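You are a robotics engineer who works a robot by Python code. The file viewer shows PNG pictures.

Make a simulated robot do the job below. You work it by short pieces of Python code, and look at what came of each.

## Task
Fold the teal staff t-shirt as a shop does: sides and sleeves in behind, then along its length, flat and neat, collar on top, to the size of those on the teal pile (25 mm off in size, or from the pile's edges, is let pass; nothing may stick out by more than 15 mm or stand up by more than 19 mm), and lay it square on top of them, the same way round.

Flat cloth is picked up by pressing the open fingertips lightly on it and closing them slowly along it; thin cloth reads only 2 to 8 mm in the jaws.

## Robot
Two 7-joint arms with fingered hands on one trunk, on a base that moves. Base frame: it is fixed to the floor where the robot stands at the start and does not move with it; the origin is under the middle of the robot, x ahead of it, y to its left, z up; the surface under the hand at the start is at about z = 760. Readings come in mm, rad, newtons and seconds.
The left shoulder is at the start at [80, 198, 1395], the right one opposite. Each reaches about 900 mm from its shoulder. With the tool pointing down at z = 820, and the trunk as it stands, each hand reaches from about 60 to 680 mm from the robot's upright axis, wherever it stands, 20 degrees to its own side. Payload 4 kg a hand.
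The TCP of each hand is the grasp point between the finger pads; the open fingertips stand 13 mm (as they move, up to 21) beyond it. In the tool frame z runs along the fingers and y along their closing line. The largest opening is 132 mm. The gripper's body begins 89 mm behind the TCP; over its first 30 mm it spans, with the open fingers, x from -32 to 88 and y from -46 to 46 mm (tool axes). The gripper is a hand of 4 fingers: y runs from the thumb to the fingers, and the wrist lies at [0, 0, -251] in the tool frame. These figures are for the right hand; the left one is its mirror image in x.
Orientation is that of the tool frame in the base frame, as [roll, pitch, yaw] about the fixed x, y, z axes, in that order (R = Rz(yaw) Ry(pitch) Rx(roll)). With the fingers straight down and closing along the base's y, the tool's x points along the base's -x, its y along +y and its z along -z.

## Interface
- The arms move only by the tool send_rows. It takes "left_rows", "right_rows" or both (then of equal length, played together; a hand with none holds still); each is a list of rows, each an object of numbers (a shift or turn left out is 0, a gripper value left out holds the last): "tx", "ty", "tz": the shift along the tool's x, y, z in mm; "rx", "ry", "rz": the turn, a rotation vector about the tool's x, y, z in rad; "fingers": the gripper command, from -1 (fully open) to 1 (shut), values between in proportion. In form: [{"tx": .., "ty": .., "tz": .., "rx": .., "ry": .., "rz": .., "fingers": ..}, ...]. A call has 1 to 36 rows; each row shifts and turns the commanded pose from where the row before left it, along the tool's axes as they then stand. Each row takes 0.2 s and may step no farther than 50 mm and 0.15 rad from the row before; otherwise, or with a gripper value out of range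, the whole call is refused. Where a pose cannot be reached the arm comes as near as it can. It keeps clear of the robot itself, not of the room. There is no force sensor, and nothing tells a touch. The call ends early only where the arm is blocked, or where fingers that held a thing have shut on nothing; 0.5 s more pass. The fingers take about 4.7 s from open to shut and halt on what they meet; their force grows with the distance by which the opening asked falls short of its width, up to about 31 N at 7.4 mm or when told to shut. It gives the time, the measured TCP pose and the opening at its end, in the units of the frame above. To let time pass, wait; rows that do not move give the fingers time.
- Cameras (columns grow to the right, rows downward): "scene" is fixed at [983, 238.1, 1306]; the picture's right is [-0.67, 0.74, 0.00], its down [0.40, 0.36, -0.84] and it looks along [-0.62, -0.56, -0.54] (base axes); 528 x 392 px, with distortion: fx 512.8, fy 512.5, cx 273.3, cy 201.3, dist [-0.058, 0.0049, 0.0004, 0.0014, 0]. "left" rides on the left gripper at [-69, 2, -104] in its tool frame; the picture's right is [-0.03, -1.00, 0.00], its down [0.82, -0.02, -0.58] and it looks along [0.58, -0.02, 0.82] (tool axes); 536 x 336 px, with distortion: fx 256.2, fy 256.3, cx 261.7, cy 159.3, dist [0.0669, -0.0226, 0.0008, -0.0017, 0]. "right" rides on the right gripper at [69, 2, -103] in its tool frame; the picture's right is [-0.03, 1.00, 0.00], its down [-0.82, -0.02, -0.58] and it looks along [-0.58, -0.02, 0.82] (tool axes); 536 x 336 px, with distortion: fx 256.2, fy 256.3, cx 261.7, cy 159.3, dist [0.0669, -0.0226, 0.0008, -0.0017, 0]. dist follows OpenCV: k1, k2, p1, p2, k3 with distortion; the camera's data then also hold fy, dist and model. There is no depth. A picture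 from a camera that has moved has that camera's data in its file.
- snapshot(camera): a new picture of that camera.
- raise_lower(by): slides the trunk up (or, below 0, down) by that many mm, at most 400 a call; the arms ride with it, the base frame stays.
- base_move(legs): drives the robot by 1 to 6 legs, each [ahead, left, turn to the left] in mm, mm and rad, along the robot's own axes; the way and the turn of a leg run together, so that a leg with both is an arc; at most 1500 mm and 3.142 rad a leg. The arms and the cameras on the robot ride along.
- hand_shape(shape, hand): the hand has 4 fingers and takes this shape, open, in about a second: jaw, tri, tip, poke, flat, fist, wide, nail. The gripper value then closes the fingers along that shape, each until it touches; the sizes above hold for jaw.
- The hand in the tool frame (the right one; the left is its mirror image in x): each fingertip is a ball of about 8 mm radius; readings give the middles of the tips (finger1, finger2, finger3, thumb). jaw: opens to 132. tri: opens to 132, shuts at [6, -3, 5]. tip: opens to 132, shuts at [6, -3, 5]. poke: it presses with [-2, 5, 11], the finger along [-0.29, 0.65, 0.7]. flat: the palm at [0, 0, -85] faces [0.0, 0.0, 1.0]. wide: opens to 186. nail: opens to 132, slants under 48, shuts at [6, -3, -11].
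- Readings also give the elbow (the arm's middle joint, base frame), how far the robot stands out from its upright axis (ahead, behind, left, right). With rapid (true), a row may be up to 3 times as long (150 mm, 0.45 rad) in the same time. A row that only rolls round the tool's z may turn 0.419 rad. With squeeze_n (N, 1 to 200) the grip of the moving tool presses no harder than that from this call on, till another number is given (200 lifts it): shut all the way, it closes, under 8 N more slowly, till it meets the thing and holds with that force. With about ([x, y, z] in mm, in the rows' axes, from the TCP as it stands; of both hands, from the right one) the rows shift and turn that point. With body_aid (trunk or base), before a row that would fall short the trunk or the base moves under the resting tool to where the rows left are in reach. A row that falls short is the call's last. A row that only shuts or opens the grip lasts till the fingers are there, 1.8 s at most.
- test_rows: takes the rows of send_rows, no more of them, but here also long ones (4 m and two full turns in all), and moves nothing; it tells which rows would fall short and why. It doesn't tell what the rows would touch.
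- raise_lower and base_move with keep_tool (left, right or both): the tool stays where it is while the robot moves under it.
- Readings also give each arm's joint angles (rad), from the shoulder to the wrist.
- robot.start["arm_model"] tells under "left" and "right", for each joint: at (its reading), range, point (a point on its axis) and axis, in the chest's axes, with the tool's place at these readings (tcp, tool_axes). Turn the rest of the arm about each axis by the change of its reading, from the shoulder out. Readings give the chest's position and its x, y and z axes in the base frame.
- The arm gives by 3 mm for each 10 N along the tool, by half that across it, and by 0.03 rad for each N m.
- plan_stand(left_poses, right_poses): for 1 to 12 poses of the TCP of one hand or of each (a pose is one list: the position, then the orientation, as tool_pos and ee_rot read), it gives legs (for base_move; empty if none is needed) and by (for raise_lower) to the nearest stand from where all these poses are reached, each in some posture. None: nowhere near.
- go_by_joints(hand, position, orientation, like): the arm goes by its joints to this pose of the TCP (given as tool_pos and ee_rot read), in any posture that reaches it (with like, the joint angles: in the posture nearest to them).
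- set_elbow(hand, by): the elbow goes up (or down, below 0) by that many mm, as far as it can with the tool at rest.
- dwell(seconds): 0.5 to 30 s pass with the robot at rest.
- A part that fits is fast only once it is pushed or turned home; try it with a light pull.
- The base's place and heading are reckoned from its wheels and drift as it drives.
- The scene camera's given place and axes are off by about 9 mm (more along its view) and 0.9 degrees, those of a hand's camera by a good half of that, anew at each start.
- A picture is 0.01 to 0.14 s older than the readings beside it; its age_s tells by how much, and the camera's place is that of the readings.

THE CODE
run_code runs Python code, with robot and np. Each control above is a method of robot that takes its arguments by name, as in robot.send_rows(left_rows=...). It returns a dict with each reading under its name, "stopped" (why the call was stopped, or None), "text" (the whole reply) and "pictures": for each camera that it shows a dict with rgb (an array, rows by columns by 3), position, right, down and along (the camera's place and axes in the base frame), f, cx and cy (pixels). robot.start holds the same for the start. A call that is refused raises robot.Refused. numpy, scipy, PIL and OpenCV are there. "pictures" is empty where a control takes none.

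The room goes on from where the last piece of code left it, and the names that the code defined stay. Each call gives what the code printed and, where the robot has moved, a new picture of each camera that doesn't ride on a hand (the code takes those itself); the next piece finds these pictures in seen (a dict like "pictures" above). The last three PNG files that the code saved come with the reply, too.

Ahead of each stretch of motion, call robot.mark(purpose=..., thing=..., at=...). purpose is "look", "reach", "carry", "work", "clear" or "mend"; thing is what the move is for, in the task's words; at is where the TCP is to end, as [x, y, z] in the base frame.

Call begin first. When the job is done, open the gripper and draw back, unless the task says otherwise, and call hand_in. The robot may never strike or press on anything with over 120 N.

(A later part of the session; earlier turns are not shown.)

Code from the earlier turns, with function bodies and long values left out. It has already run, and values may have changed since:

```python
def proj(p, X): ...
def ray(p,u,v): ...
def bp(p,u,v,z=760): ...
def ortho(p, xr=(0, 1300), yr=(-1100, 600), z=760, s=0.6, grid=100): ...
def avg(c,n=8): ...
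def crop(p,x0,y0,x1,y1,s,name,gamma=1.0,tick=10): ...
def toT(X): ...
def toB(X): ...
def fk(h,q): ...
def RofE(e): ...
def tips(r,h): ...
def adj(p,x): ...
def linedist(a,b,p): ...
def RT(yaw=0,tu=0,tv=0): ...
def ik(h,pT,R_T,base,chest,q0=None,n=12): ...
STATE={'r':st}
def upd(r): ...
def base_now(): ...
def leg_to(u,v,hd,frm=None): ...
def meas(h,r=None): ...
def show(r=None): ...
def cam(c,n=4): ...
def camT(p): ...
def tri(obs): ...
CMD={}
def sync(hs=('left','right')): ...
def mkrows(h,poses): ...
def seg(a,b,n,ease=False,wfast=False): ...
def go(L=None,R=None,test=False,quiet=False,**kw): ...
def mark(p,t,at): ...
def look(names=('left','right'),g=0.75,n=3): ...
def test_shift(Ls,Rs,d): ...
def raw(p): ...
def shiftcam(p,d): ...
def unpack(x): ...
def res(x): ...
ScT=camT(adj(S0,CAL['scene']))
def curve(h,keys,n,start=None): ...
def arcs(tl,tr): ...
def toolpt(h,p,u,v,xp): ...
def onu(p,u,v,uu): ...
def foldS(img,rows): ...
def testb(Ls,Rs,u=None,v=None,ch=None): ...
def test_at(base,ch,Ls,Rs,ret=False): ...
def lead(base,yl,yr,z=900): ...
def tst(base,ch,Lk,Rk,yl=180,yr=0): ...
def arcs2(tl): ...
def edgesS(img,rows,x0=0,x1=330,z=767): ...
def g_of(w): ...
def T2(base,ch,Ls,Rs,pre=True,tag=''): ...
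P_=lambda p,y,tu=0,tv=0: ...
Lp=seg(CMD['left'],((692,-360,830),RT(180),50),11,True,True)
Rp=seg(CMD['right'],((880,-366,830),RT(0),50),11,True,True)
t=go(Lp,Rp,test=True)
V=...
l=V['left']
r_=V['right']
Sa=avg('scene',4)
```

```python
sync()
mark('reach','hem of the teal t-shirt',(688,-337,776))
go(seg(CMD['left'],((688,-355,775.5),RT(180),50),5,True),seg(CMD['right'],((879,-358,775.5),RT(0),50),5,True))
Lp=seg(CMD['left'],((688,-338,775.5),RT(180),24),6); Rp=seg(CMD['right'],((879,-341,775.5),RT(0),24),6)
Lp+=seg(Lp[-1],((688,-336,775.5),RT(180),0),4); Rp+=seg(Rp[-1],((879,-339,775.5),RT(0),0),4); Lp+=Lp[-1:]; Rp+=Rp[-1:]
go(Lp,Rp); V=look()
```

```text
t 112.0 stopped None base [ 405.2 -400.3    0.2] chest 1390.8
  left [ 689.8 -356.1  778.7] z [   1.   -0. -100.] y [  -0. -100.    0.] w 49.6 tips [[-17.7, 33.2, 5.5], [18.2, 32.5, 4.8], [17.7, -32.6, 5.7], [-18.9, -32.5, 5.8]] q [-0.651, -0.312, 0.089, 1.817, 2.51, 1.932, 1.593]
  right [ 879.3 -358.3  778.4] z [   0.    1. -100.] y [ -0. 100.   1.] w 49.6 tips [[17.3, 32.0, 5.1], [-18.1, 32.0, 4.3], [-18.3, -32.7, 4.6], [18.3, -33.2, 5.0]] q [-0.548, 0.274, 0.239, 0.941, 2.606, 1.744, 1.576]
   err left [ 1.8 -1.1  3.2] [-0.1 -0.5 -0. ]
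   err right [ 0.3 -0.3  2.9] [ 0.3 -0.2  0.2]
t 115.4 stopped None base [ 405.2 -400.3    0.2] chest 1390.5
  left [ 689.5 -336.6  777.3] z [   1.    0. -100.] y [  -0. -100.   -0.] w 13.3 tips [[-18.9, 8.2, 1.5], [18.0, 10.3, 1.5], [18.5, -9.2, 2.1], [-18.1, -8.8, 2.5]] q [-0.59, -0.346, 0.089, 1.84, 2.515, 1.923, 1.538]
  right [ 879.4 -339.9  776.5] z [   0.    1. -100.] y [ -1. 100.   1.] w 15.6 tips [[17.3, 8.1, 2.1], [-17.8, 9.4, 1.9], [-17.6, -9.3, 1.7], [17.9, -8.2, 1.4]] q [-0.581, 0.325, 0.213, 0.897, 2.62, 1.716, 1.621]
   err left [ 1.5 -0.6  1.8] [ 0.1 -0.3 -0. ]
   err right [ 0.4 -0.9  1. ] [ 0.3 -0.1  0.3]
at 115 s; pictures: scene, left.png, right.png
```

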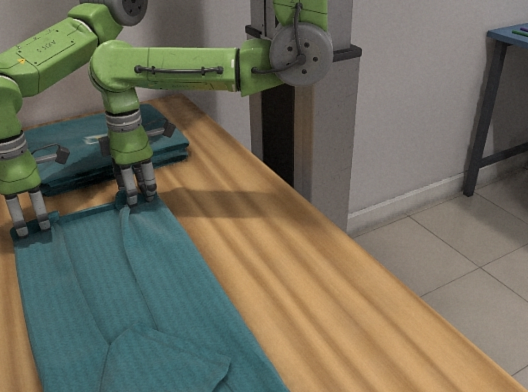

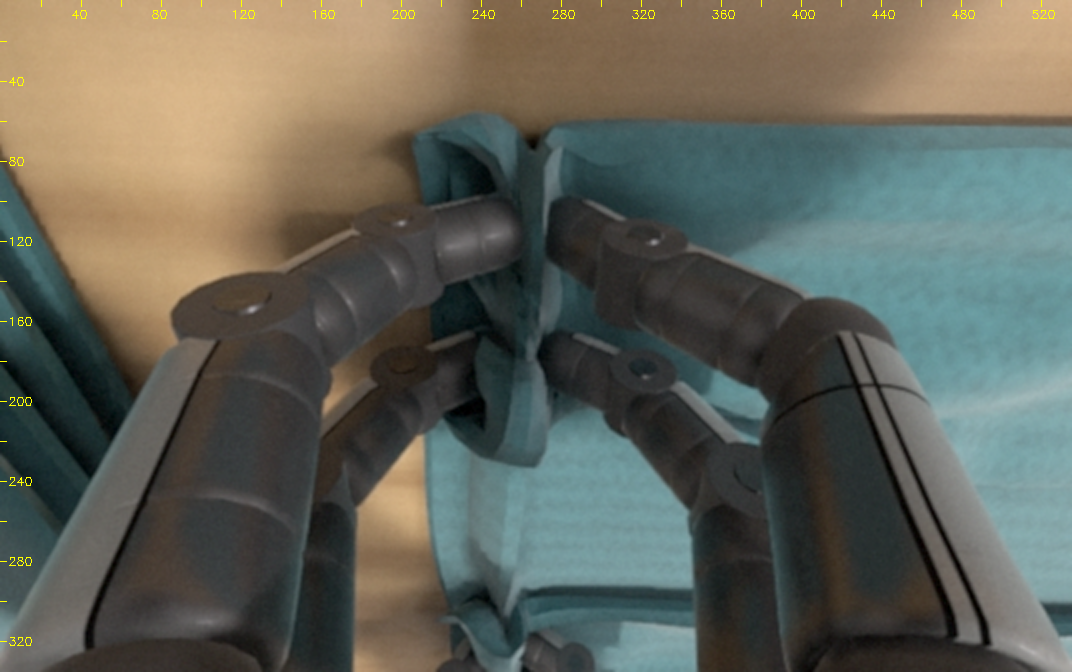

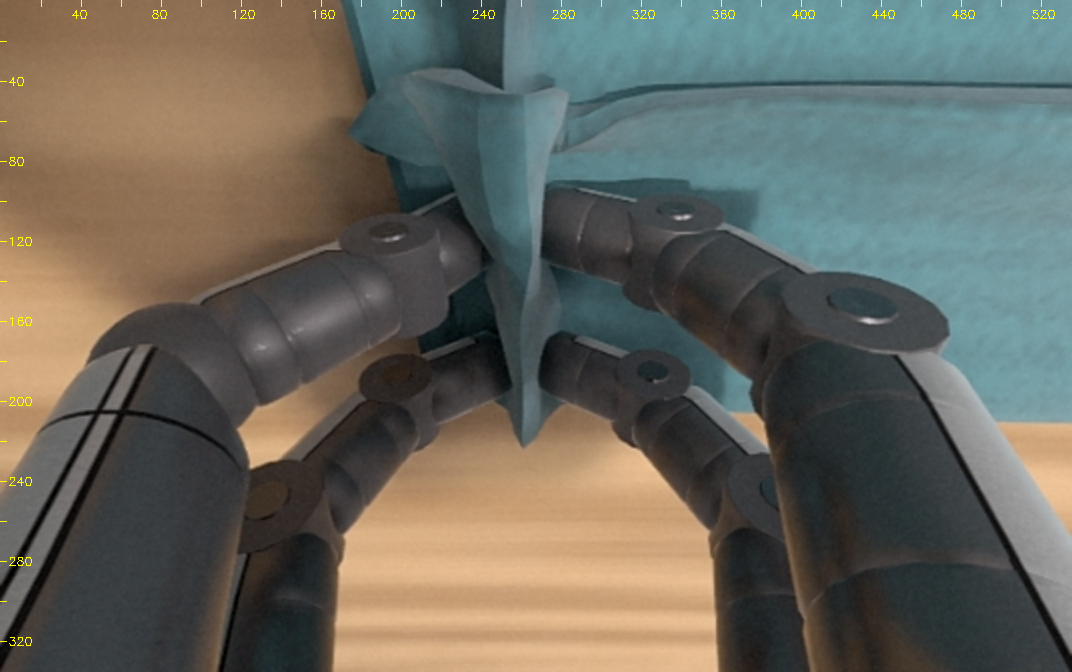

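```python
mark('work','fold the hem up to the shoulders',(697,202,798))
Lp=curve('left',[(.4,(690,-318,850),RT(180,3),0),(1,(693,-262,955),RT(180,10),0)],12)
Rp=curve('right',[(.4,(881,-321,850),RT(0),0),(1,(883,-265,955),RT(0,0),0)],12)
t=go(Lp,Rp,test=True)
if 'every row' in t['text']:
    go(Lp,Rp); V=look(('left','right','scene'))
```

```text
every row is in reach
left fingertips at the last pose, as now bent (base frame): [[565.0, -459.0, 950.0], [599.0, -472.0, 956.0], [604.0, -453.0, 956.0], [571.0, -443.0, 949.0]]
right fingertips at the last pose, as now bent (base frame): [[748.0, -503.0, 954.0], [783.0, -513.0, 954.0], [778.0, -530.0, 954.0], [743.0, -519.0, 954.0]]
t 118.4 stopped None base [ 405.2 -400.3    0.2] chest 1390.5
  left [ 692.7 -261.5  955.6] z [ 18.  -0. -98.] y [  -0. -100.    0.] w 12.9 tips [[-17.9, 6.6, 1.6], [18.0, 10.3, 1.5], [18.1, -8.8, 3.5], [-18.1, -8.8, 2.5]] q [-0.356, -0.698, 0.449, 2.316, 2.14, 2.435, 0.96]
  right [ 882.4 -264.8  955.9] z [   0.    1. -100.] y [ -1. 100.   1.] w 15.3 tips [[18.4, 9.2, 2.2], [-17.8, 9.4, 1.9], [-17.6, -9.3, 1.7], [17.9, -8.2, 1.4]] q [-0.698, 0.353, 0.545, 0.96, 2.269, 2.351, 1.389]
   err left [-0.3  0.5  0.6] [-0.  -0.2 -0.2]
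   err right [-0.6  0.2  0.9] [ 0.3 -0.1  0.3]
at 119 s; pictures: scene, left.png, right.png, scene.png
```

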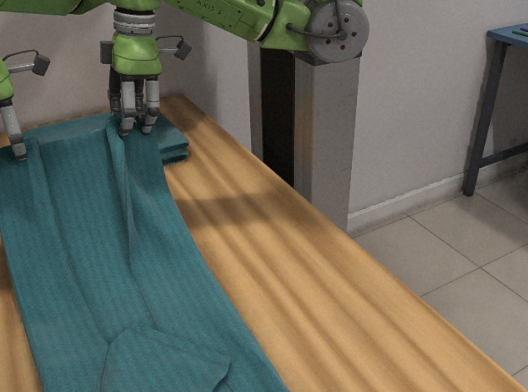

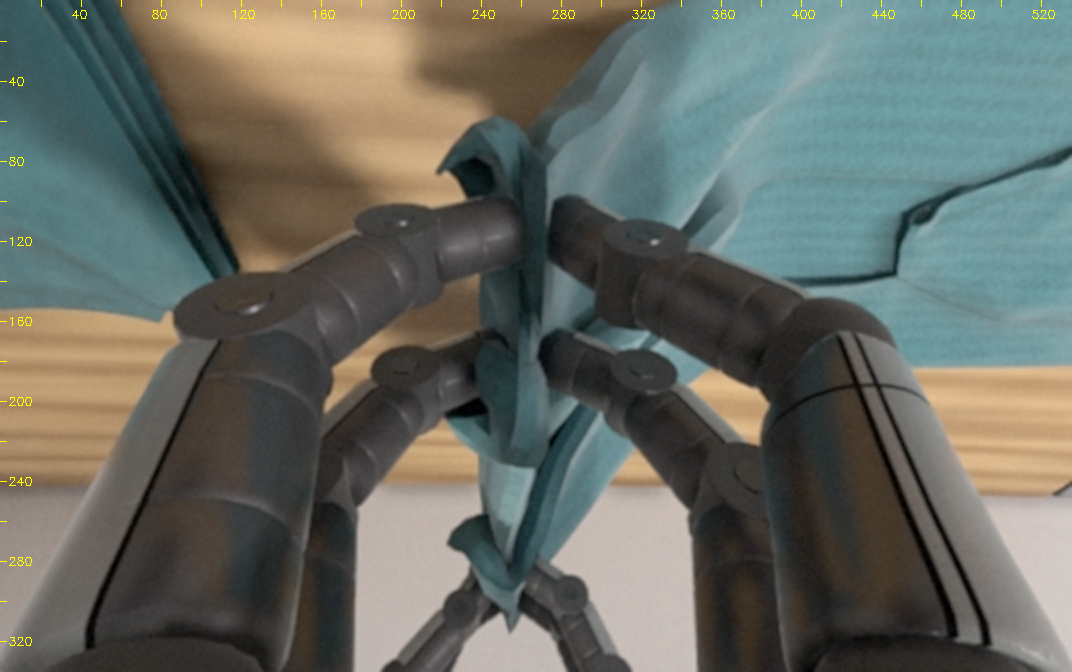

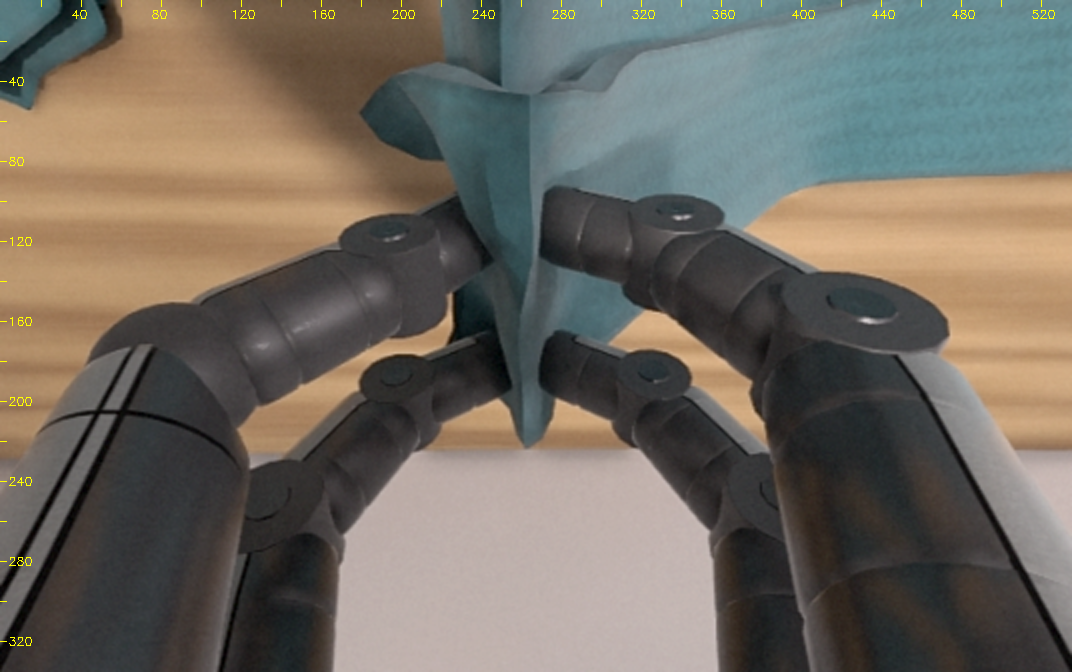

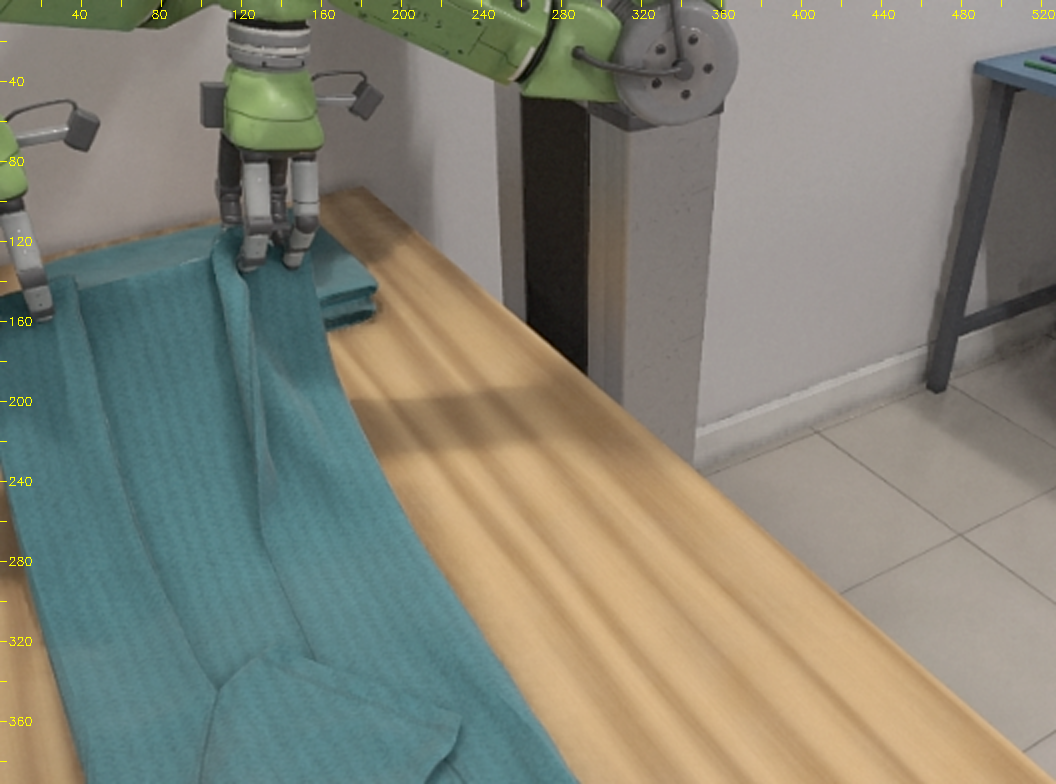

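```python
print('pit before',bp(ScT,111,351,768),'now',bp(ScT,108.5,344.5,768),'tip',bp(ScT,234,365,769),bp(ScT,230,356,769))
upd(robot.base_move(legs=[leg_to(408,-25,0)])); show(); sync(); V=look(('left','right','scene'))
```

```text
pit before [835.7   2.1 768. ] now [835.7 -10.6 768. ] tip [704.8 103.6 769. ] [702.9  88.  769. ]
t 121.7 stopped None base [415.5 -31.4  -0.3] chest 1390.5
  left [700.2 105.9 954.5] z [ 18.  -1. -98.] y [  -1. -100.    0.] w 12.9 tips [[-17.9, 6.6, 1.6], [18.0, 10.3, 1.5], [18.1, -8.8, 3.5], [-18.1, -8.8, 2.5]] q [-0.363, -0.696, 0.449, 2.313, 2.136, 2.436, 0.967]
  right [889.8 100.1 954.8] z [   0.    0. -100.] y [  0. 100.   0.] w 15.3 tips [[18.4, 9.2, 2.2], [-17.8, 9.4, 1.9], [-17.6, -9.3, 1.7], [17.9, -8.2, 1.4]] q [-0.695, 0.349, 0.546, 0.962, 2.267, 2.353, 1.386]
at 123 s; pictures: scene, left.png, right.png, scene.png
```

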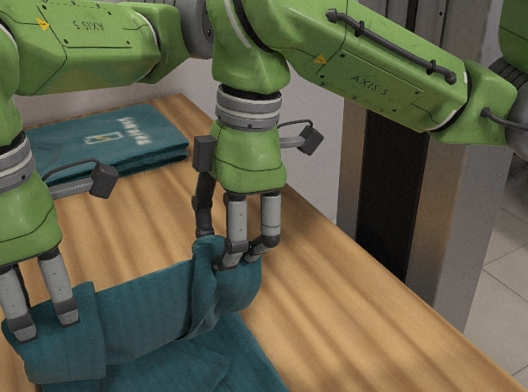

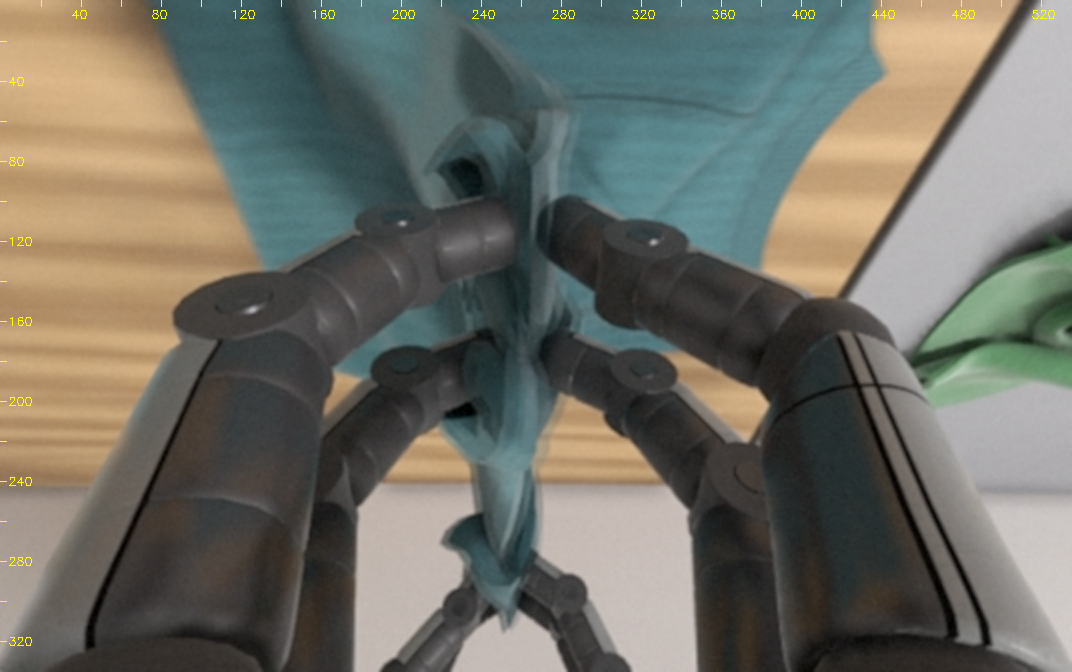

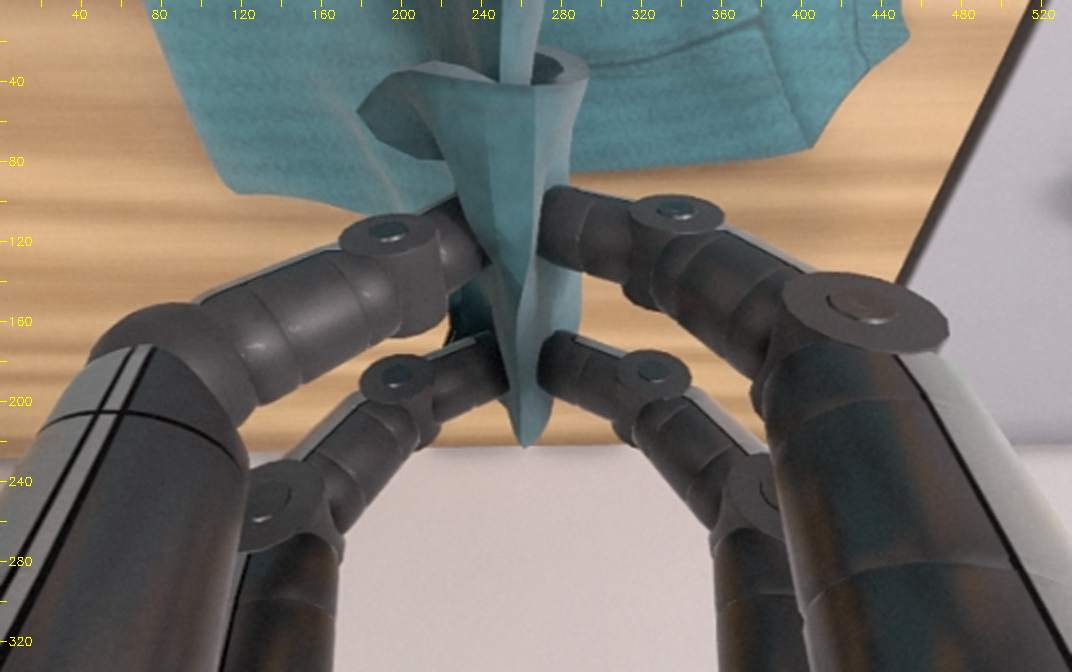

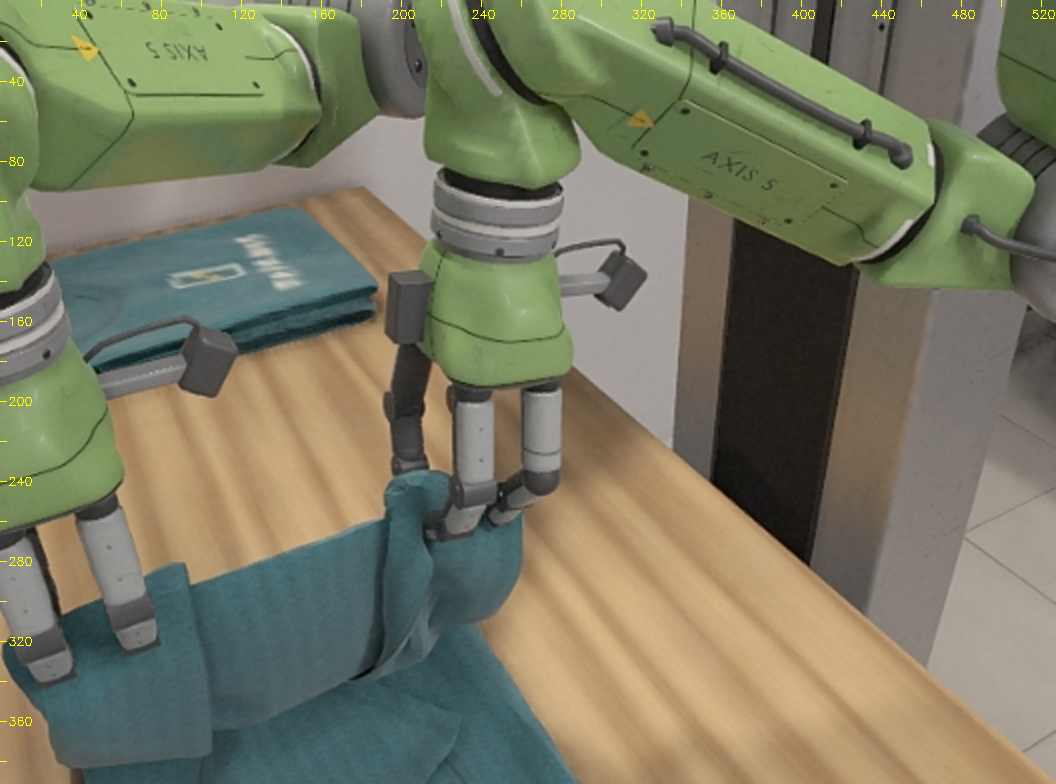

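```python
l=V['left']; r_=V['right']
print('neck near',bp(l,441,36,763),'far',bp(r_,453,19,763),'far corner',bp(r_,404,73,767),bp(r_,290,86,770),'fold now',bp(r_,115,95,785),bp(r_,73,1,785),bp(l,78,1,785),bp(l,128,130,785))
def down(vt,dz,tr=12):
    s=(CMD['left'][0]+[0,0,-dz],CMD['left'][1],0); s2=(CMD['right'][0]+[0,0,-dz],CMD['right'][1],0)
    Lp=curve('left',[(.5,(699,vt-18,845),RT(180,4,-10),0),(1,(698,vt,798),RT(180,0,-20),0)],8,s)
    Rp=curve('right',[(.5,(888,vt-18,845),RT(0,tr*.7,-4),0),(1,(887,vt,798),RT(0,tr,-8),0)],8,s2)
    return Lp,Rp
for dz in (0,60,90):
    Lp,Rp=down(188,dz); Lp+=[((698,240,798),RT(180,0,-5),26)]; Rp+=[((887,240,798),RT(0,15,0),26)]
    testb(Lp,Rp,ch=1390-dz)
```

```text
neck near [717.9 281.7 763. ] far [870.5 286.2 763. ] far corner [919.8 252.7 767. ] [928.5 128.7 770. ] fold now [928.9 -60.3 785. ] [844.4 -64.5 785. ] [684.6 -61.6 785. ] [827.2 -72.  785. ]
(416, -31, 1390) [ 0.   0.  -0.5] ["left hand would fall short: row 4, 5, 6, 7, 8, 9 (row 4: the arm would meet the robot's body; short by 23.0 mm and 0.052 rad; another posture of the arm reaches the last pose; with body_aid the robot looks for a place from which the rows are in reach)", 'right hand would fall short: row 7, 8, 9 (row 7: the arm is stretched; short by 13.0 mm and 0.017 rad; the last pose is in reach with the trunk moved by -250.0 mm; with body_aid the robot looks for a place from which the rows are in reach)']
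(416, -31, 1330) [  0.    0.  -60.5] ['every row is in reach']
(416, -31, 1300) [  0.    0.  -90.5] ['every row is in reach']
at 123 s; pictures: scene
```

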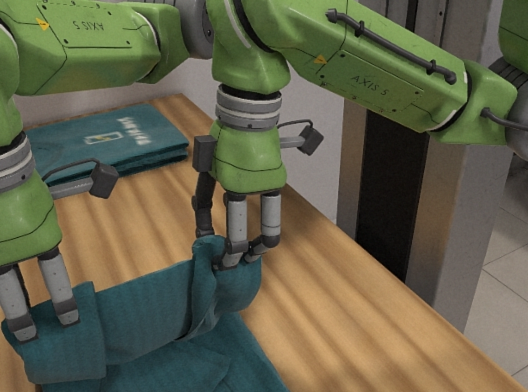

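```python
Lp=seg(CMD['left'],((700,145,930),RT(180,8,-8),0),4); Rp=seg(CMD['right'],((890,144,930),RT(0,5,-3),0),4)
t=go(Lp,Rp,test=True)
if 'every row' in t['text']:
    go(Lp,Rp,quiet=True); upd(robot.raise_lower(by=-62)); sync()
    Lp=curve('left',[(.5,(700,172,835),RT(180,3,-15),0),(1,(699,186,799),RT(180,0,-22),0)],6)
    Rp=curve('right',[(.5,(890,172,835),RT(0,9,-7),0),(1,(889,186,799),RT(0,10,-12),0)],6)
    t=go(Lp,Rp,test=True)
    if 'every row' in t['text']:
        go(Lp,Rp); V=look(('left','right','scene'))
```

```text
every row is in reach
left fingertips at the last pose, as now bent (base frame): [[692.0, -74.0, 927.0], [725.0, -87.0, 933.0], [731.0, -70.0, 929.0], [697.0, -59.0, 924.0]]
right fingertips at the last pose, as now bent (base frame): [[877.0, -116.0, 927.0], [911.0, -126.0, 930.0], [906.0, -144.0, 931.0], [871.0, -133.0, 928.0]]
left hand would fall short: row 1, 2, 3, 4, 5, 6 (row 1: the arm would meet the robot's body; short by 20.0 mm and 0.052 rad; another posture of the arm reaches the last pose; with body_aid the robot looks for a place from which the rows are in reach)
right hand would fall short: row 6 (row 6: the arm is stretched; short by 12.0 mm and 0.035 rad; the last pose is in reach with the trunk moved by -50.0 mm; with body_aid the robot looks for a place from which the rows are in reach)
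left fingertips at the last pose, as now bent (base frame): [[704.0, -33.0, 799.0], [737.0, -46.0, 800.0], [743.0, -29.0, 794.0], [708.0, -19.0, 793.0]]
right fingertips at the last pose, as now bent (base frame): [[889.0, -75.0, 792.0], [923.0, -84.0, 798.0], [918.0, -101.0, 802.0], [884.0, -91.0, 796.0]]
at 126 s; pictures: scene
```

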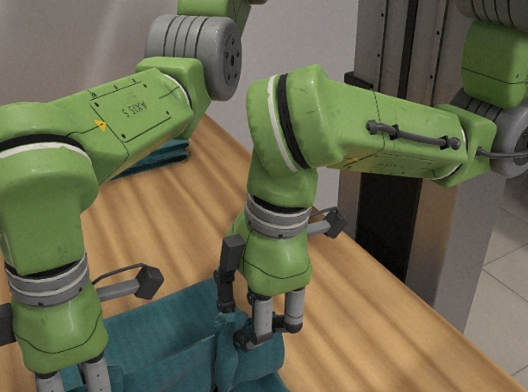

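```python
show()
def fin(dv):
    s=(CMD['left'][0]+[0,dv,0],CMD['left'][1],0); s2=(CMD['right'][0]+[0,dv,0],CMD['right'][1],0)
    Lp=curve('left',[(.5,(700,179,832),RT(180,2,-15),0),(1,(699,186,799),RT(180,0,-22),0)],6,s)
    Rp=curve('right',[(.5,(890,179,832),RT(0,9,-7),0),(1,(889,186,799),RT(0,11,-10),0)],6,s2)
    return Lp,Rp
b=base_now()
for dv in (22,30): testb(*fin(dv),v=b[1]+dv)
```

```text
t 125.4 stopped None base [412.2 -33.   -0.5] chest 1341.0
  left [699.4 142.8 880.7] z [ 14. -14. -98.] y [ -1. -99.  14.] w 12.9 tips [[-17.9, 6.6, 1.6], [17.7, 9.6, 2.8], [18.1, -8.9, 2.4], [-18.1, -8.8, 2.5]] q [0.087, -0.688, 0.372, 2.292, 2.429, 2.337, 0.677]
  right [889.7 141.6 880.5] z [  9.  -5. -99.] y [  0. 100.  -5.] w 15.3 tips [[17.9, 7.6, 1.3], [-17.8, 9.4, 1.9], [-17.6, -9.3, 1.7], [17.9, -8.2, 1.4]] q [-0.806, 0.49, 0.377, 0.885, 2.306, 2.131, 1.616]
(412, -11, 1341) [ 0. 22.  0.] ["left hand would fall short: row 1, 2, 3, 4, 5, 6 (row 1: the arm would meet the robot's body; short by 19.0 mm and 0.052 rad; another posture of the arm reaches the last pose; with body_aid the robot looks for a place from which the rows are in reach)"]
(412, -3, 1341) [ 0. 30.  0.] ["left hand would fall short: row 1, 2, 3, 4, 5, 6 (row 1: the arm would meet the robot's body; short by 18.0 mm and 0.052 rad; another posture of the arm reaches the last pose; with body_aid the robot looks for a place from which the rows are in reach)"]
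at 126 s; pictures: scene
```

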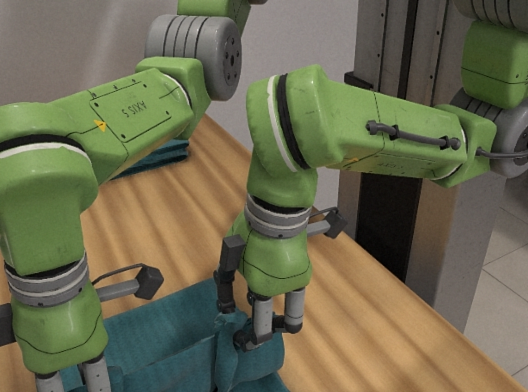

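```python
def fin(dv,tu,tv):
    s=(CMD['left'][0]+[0,dv,0],CMD['left'][1],0); s2=(CMD['right'][0]+[0,dv,0],CMD['right'][1],0)
    Lp=curve('left',[(.25,(700,(s[0][1]+179)/2,862),RT(180,0,-8),0),(.5,(700,179,835),RT(180,tu*.7,tv*.7),0),(1,(699,186,799),RT(180,tu,tv),0)],8,s)
    Rp=curve('right',[(.25,(890,(s2[0][1]+179)/2,862),RT(0,7,-4),0),(.5,(890,179,835),RT(0,10,-6),0),(1,(889,186,799),RT(0,12,-8),0)],8,s2)
    return Lp,Rp
for dv in (0,22):
  for tu,tv in [(0,-10),(-8,-10),(-8,-20)]: print(tu,tv,end=' '); testb(*fin(dv,tu,tv),v=b[1]+dv)
```

```text
0 -10 (412, -33, 1341) [0. 0. 0.] ['every row is in reach']
-8 -10 (412, -33, 1341) [0. 0. 0.] ['every row is in reach']
-8 -20 (412, -33, 1341) [0. 0. 0.] ['every row is in reach']
0 -10 (412, -11, 1341) [ 0. 22.  0.] ['every row is in reach']
-8 -10 (412, -11, 1341) [ 0. 22.  0.] ['every row is in reach']
-8 -20 (412, -11, 1341) [ 0. 22.  0.] ['every row is in reach']
at 126 s; pictures: scene
```

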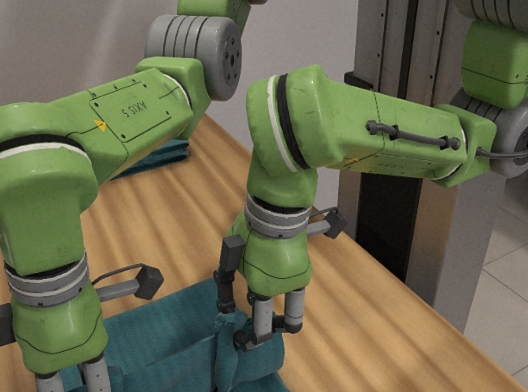

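```python
upd(robot.base_move(legs=[leg_to(412,-11,0)])); show(); sync()
Lp,Rp=fin(0,-6,-18)
t=go(Lp,Rp,test=True)
if 'every row' in t['text']:
    go(Lp,Rp); V=look(('left','right','scene'))
```

```text
t 126.4 stopped None base [413.2  -5.8  -0. ] chest 1340.9
  left [698.3 174.9 878.8] z [ 14. -15. -98.] y [ -0. -99.  15.] w 12.9 tips [[-17.9, 6.6, 1.6], [17.7, 9.6, 2.8], [18.1, -8.9, 2.4], [-18.1, -8.8, 2.5]] q [0.082, -0.686, 0.37, 2.292, 2.431, 2.335, 0.684]
  right [888.6 176.  879. ] z [  9.  -6. -99.] y [ -1. 100.  -6.] w 15.3 tips [[17.9, 7.6, 1.3], [-17.8, 9.4, 1.9], [-17.6, -9.3, 1.7], [17.9, -8.2, 1.4]] q [-0.806, 0.49, 0.377, 0.883, 2.306, 2.131, 1.616]
every row is in reach
left fingertips at the last pose, as now bent (base frame): [[702.0, -37.0, 803.0], [735.0, -52.0, 799.0], [740.0, -34.0, 794.0], [706.0, -23.0, 797.0]]
right fingertips at the last pose, as now bent (base frame): [[888.0, -80.0, 794.0], [922.0, -89.0, 801.0], [916.0, -106.0, 804.0], [883.0, -96.0, 796.0]]
t 128.7 stopped None base [413.1  -5.9  -0. ] chest 1341.0
  left [699.2 181.6 800.5] z [-10. -30. -95.] y [  2. -95.  30.] w 12.6 tips [[-18.0, 8.2, 3.2], [18.5, 10.9, 3.1], [18.1, -8.9, 2.4], [-18.1, -8.8, 2.5]] q [0.286, -0.496, 0.365, 1.876, 2.45, 2.484, 0.387]
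  right [888.8 182.  800.8] z [ 21. -13. -97.] y [  2.  99. -13.] w 15.3 tips [[17.9, 7.6, 1.3], [-17.8, 9.4, 1.9], [-17.6, -9.3, 1.7], [17.9, -8.2, 1.4]] q [-0.887, 0.635, 0.122, 0.723, 2.358, 1.744, 1.95]
   err left [ 0.2 -4.4  1.5] [ 0.4 -0.1 -0. ]
   err right [-0.2 -4.   1.8] [ 0.6 -0.1 -0.1]
at 129 s; pictures: scene, left.png, right.png, scene.png
```

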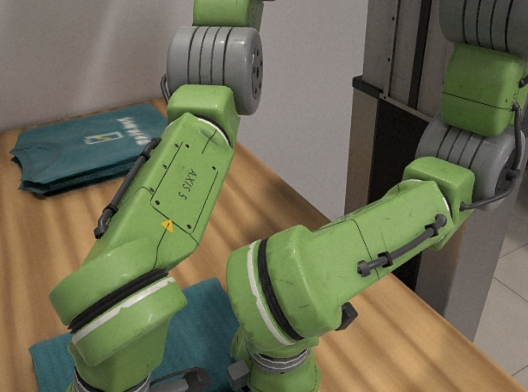

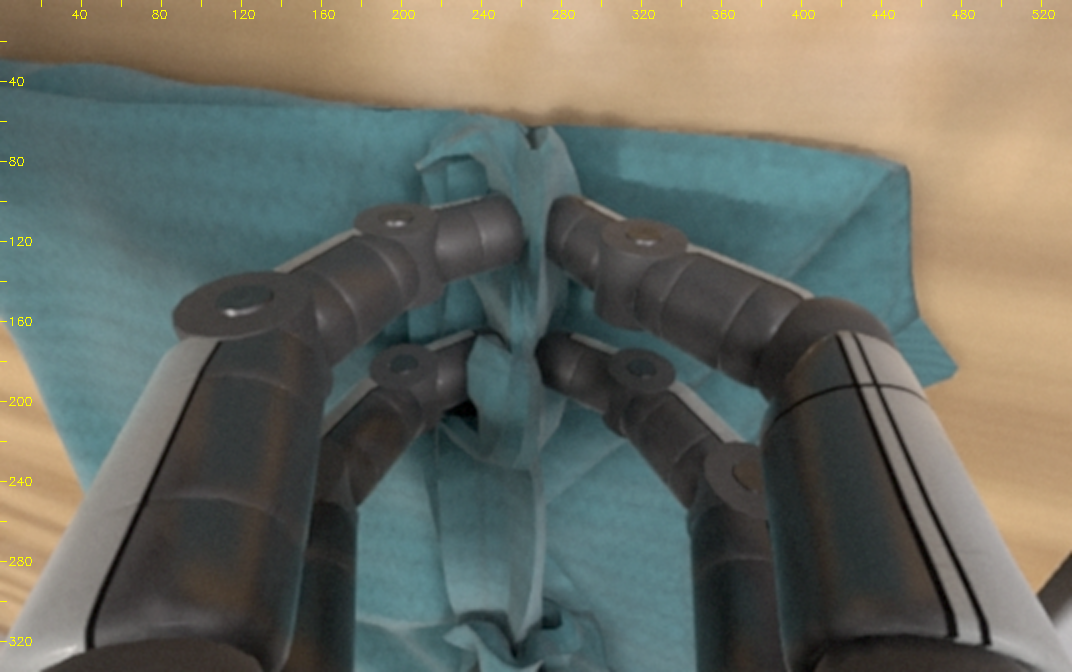

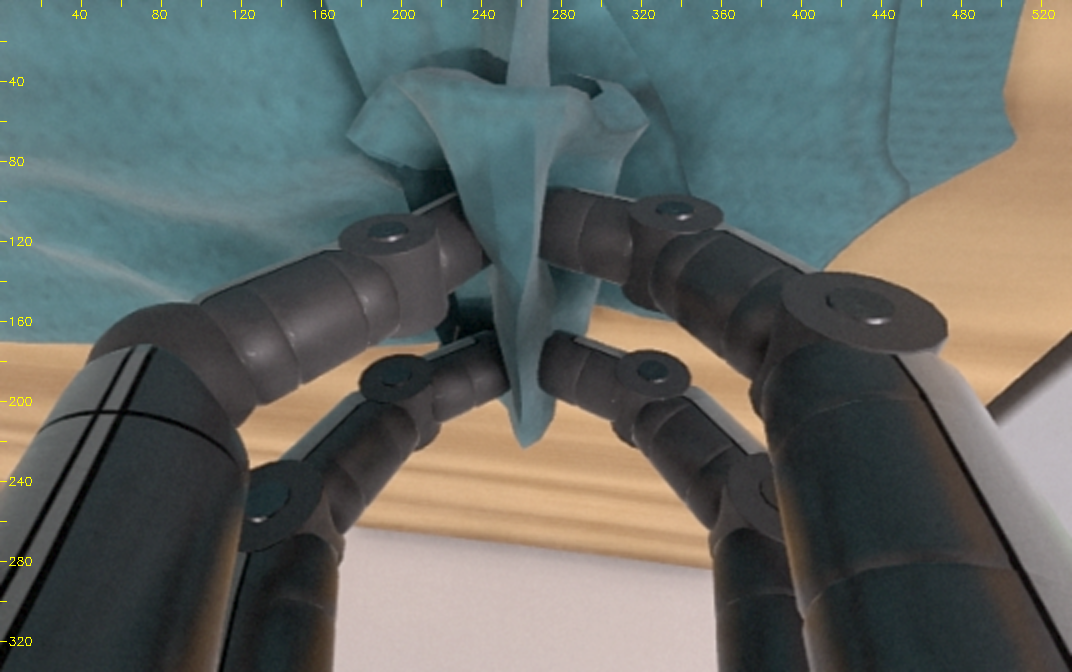

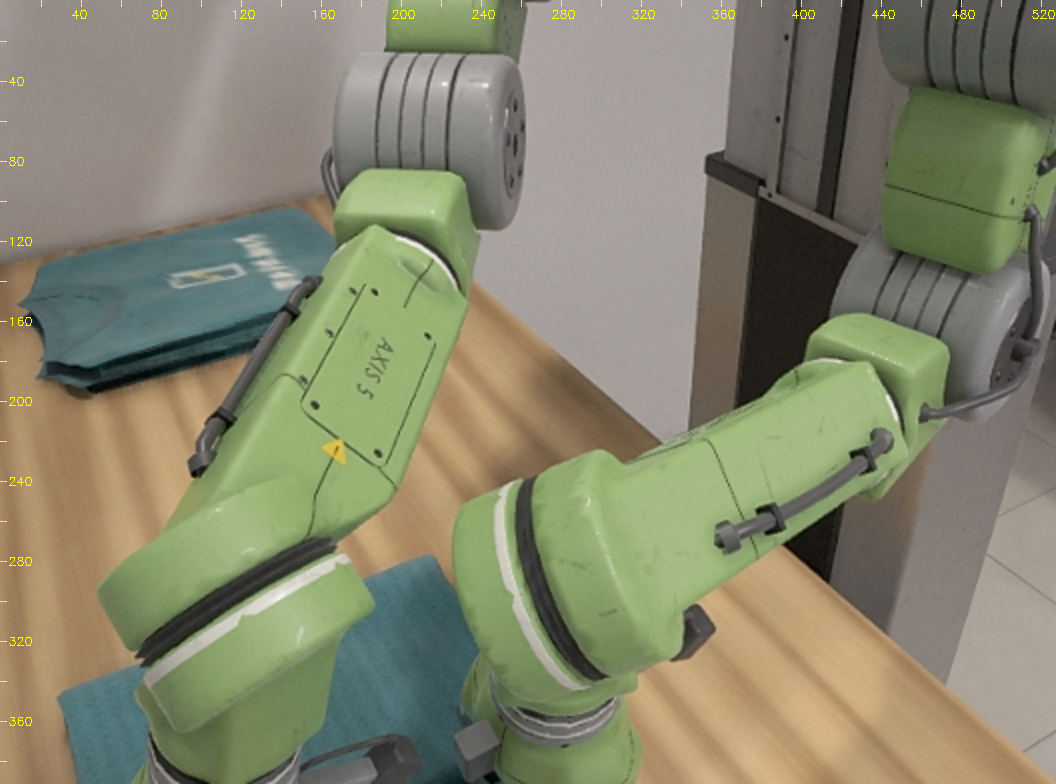

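```python
sync(); l=V['left']; r_=V['right']
print('fold S',bp(ScT,214,277,778),bp(ScT,30,347,778),bp(ScT,180,288,778),bp(ScT,65,333,778))
print('near corner',bp(l,452,83,770),'neck',bp(l,478,184,763),'C edge',bp(l,300,63,770),bp(l,50,31,770),'H edge',bp(l,50,51,780),bp(l,180,53,780),'E edge',bp(l,222,290,790))
print('far neck',bp(r_,507,70,763),'C edge',bp(r_,320,157,772),'H edge',bp(r_,10,171,782),bp(r_,190,172,785))
```

```text
fold S [661.  -52.9 778. ] [928.9 -47.6 778. ] [714.8 -55.8 778. ] [882.9 -49.9 778. ]
near corner [666.2 254.6 770. ] neck [716.2 285.5 763. ] C edge [662.8 187.9 770. ] [659.   29.9 770. ] H edge [668.8  37.7 780. ] [662.  126.4 780. ] E edge [834.8 147.9 790. ]
far neck [870.1 287.  763. ] C edge [923.4 213.4 772. ] H edge [947.9  -7.1 782. ] [931.  132.3 785. ]
at 129 s; pictures: none, as the robot has not moved
```

```python
def relay(tl,tr,vap=-88,zap=1022):
    Lk=[(.22,(699,90,900),RT(180,tl[0]*.3,-22),0),(.45,(697,vap,zap),RT(180,*tl),0),(.6,(697,-15,955),RT(180,tl[0]*.7,tl[1]*.85),0),(.8,(699,95,855),RT(180,0,-18),0),(1,(699,186,797),RT(180,-5,-18),0)]
    Rk=[(.22,(889,90,900),RT(0,14,0),0),(.45,(887,vap,zap),RT(0,*tr),0),(.6,(887,-15,955),RT(0,tr[0]*.8,tr[1]*.7),0),(.8,(889,95,855),RT(0,10,0),0),(1,(889,186,797),RT(0,12,-8),0)]
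    return curve('left',Lk,34),curve('right',Rk,34)
for tl in [(15,-35),(25,-30),(20,-20)]:
  for tr in [(20,20),(25,10),(30,0)]:
    print(tl,tr,test_at(base_now(),STATE['r']['chest position'][2],*relay(tl,tr),True))
```

```text
(15, -35) (20, 20) ['every row is in reach']
(15, -35) (25, 10) ['every row is in reach']
(15, -35) (30, 0) ['every row is in reach']
(25, -30) (20, 20) ['every row is in reach']
(25, -30) (25, 10) ['every row is in reach']
(25, -30) (30, 0) ['every row is in reach']
(20, -20) (20, 20) ['every row is in reach']
(20, -20) (25, 10) ['every row is in reach']
(20, -20) (30, 0) ['every row is in reach']
at 129 s; pictures: scene
```

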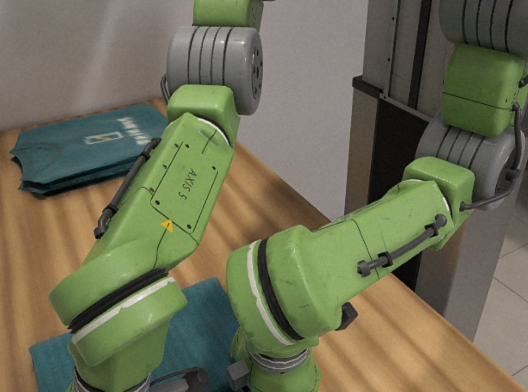

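```python
mark('mend','set the lengthwise fold so the hem ends short of the shoulders',(699,186,797))
Lp,Rp=relay((20,-25),(25,10))
t=go(Lp,Rp,test=True)
if 'every row' in t['text']:
    go(Lp,Rp); V=look(('left','right','scene'))
```

```text
every row is in reach
left fingertips at the last pose, as now bent (base frame): [[703.0, -34.0, 799.0], [736.0, -48.0, 796.0], [741.0, -30.0, 791.0], [707.0, -19.0, 793.0]]
right fingertips at the last pose, as now bent (base frame): [[889.0, -76.0, 790.0], [923.0, -85.0, 797.0], [918.0, -102.0, 800.0], [884.0, -92.0, 793.0]]
t 136.9 stopped None base [413.1  -5.9  -0. ] chest 1341.5
  left [699.2 184.6 796.6] z [ -9. -30. -95.] y [  1. -95.  30.] w 12.2 tips [[-18.0, 8.2, 3.2], [18.5, 10.9, 3.1], [18.1, -8.9, 2.4], [-18.1, -8.8, 2.5]] q [0.307, -0.482, 0.325, 1.892, 2.48, 2.447, 0.389]
  right [889.2 184.4 797. ] z [ 21. -14. -97.] y [  1.  99. -14.] w 15.0 tips [[17.9, 7.6, 1.3], [-17.8, 9.4, 1.9], [-17.6, -9.3, 1.7], [17.9, -8.2, 1.4]] q [-0.892, 0.691, 0.059, 0.698, 2.363, 1.716, 1.969]
   err left [ 0.2 -1.4 -0.4] [ 0.2  0.  -0.2]
   err right [ 0.2 -1.6  0. ] [-0.1 -0.   0.1]
at 139 s; pictures: scene, left.png, right.png, scene.png
```

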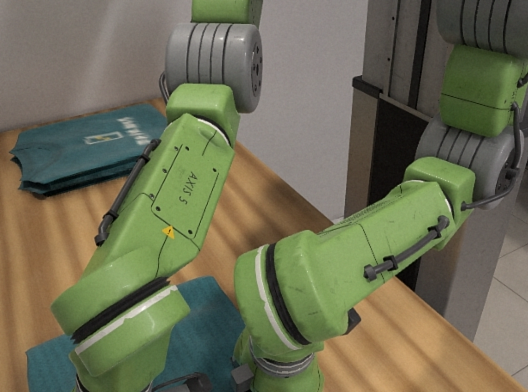

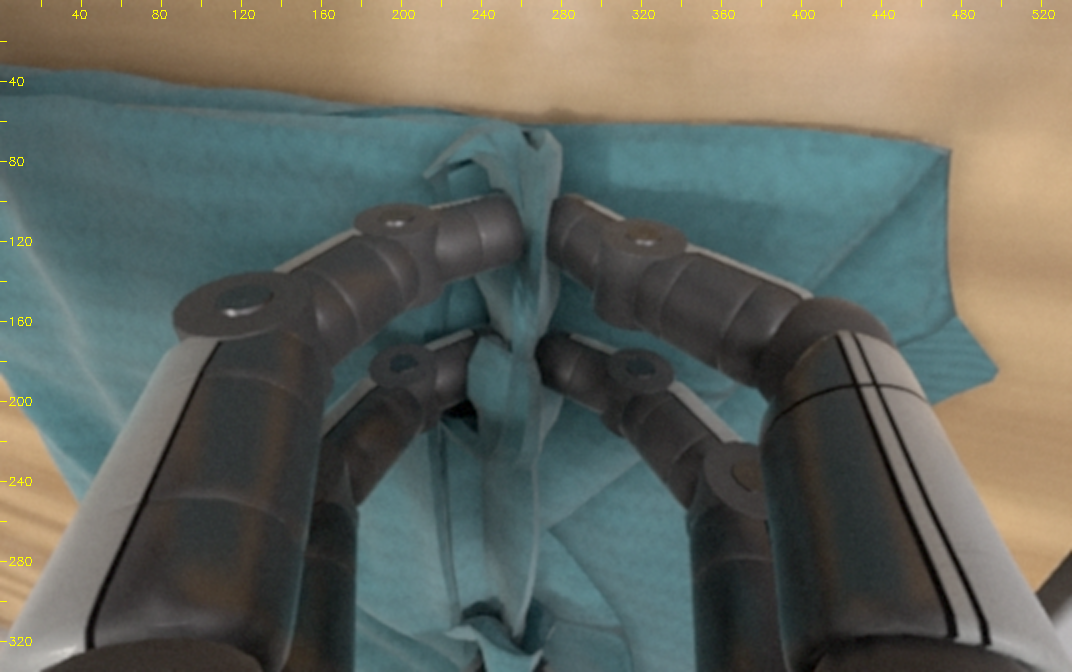

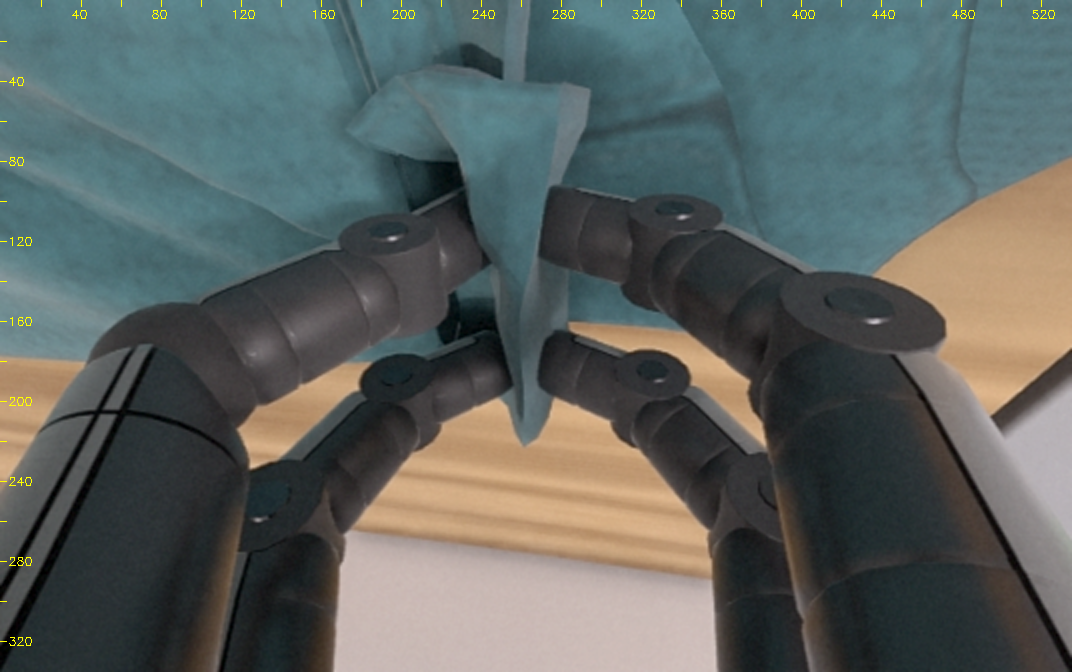

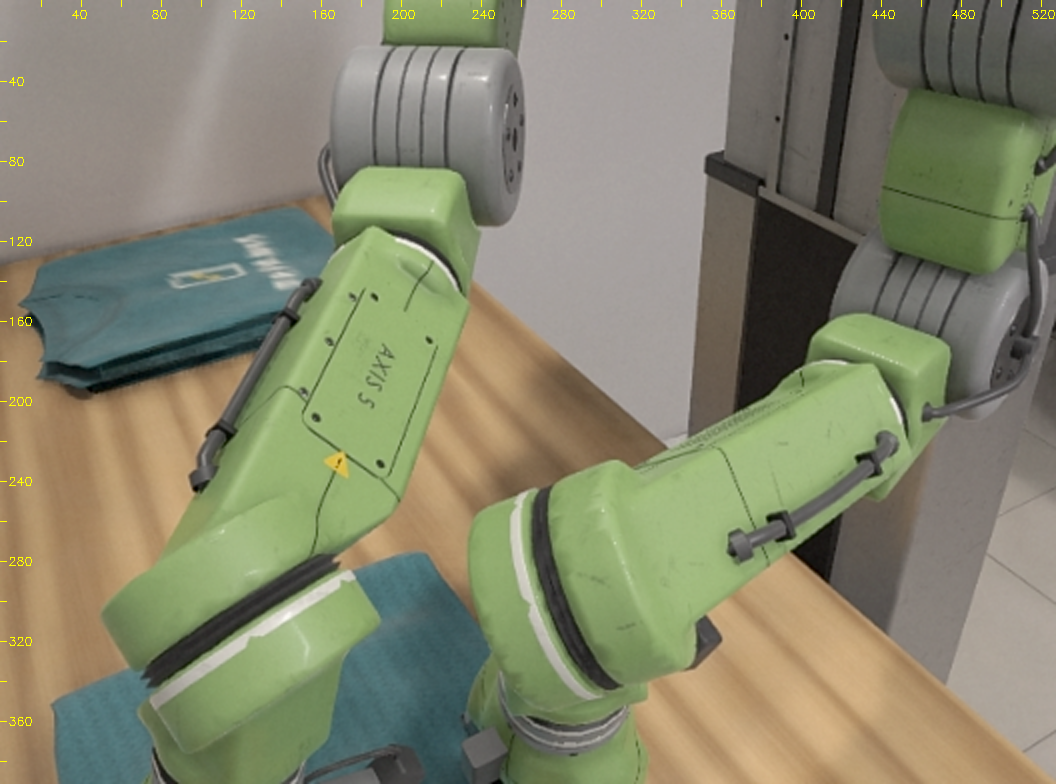

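```python
show(); l=V['left']; r_=V['right']
print('fold S',bp(ScT,210,276,778),bp(ScT,26,353,778),bp(ScT,180,285,778),bp(ScT,68,335,778))
print('near corner',bp(l,474,75,770),'neck',bp(l,498,185,763),'C edge',bp(l,300,62,770),bp(l,20,33,770),'H edge',bp(l,20,47,780),bp(l,180,56,780),'E edge',bp(l,222,290,785))
print('far rib',bp(r_,487,99,763),'C edge',bp(r_,320,163,772),'H edge',bp(r_,10,180,782),bp(r_,170,180,785))
```

```text
t 136.9 stopped None base [413.1  -5.9  -0. ] chest 1341.5
  left [699.2 184.6 796.6] z [ -9. -30. -95.] y [  1. -95.  30.] w 12.2 tips [[-18.0, 8.2, 3.2], [18.5, 10.9, 3.1], [18.1, -8.9, 2.4], [-18.1, -8.8, 2.5]] q [0.307, -0.482, 0.325, 1.892, 2.48, 2.447, 0.389]
  right [889.2 184.4 797. ] z [ 21. -14. -97.] y [  1.  99. -14.] w 15.0 tips [[17.9, 7.6, 1.3], [-17.8, 9.4, 1.9], [-17.6, -9.3, 1.7], [17.9, -8.2, 1.4]] q [-0.892, 0.691, 0.059, 0.698, 2.363, 1.716, 1.969]
fold S [665.4 -58.  778. ] [935.1 -39.6 778. ] [712.4 -62.  778. ] [880.  -44.2 778. ]
near corner [662.2 262.4 770. ] neck [713.4 294.2 763. ] C edge [662.3 191.8 770. ] [662.   13.4 770. ] H edge [668.2  24.  780. ] [663.1 132.4 780. ] E edge [840.7 149.4 785. ]
far rib [881.2 285.7 763. ] C edge [923.9 216.1 772. ] H edge [958.   -9.8 782. ] [937.  121.7 785. ]
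at 139 s; pictures: none, as the robot has not moved
```

```python
Sa=avg('scene',8); crop(Sa,0,250,260,392,4,'a.png',0.6)
La=avg('left',6); Ra=avg('right',6); crop(La,0,0,536,336,2,'b.png',0.6,20); crop(Ra,0,0,268,200,4,'c.png',0.7,20)
```

```text
at 140 s; pictures: a.png, b.png, c.png
```

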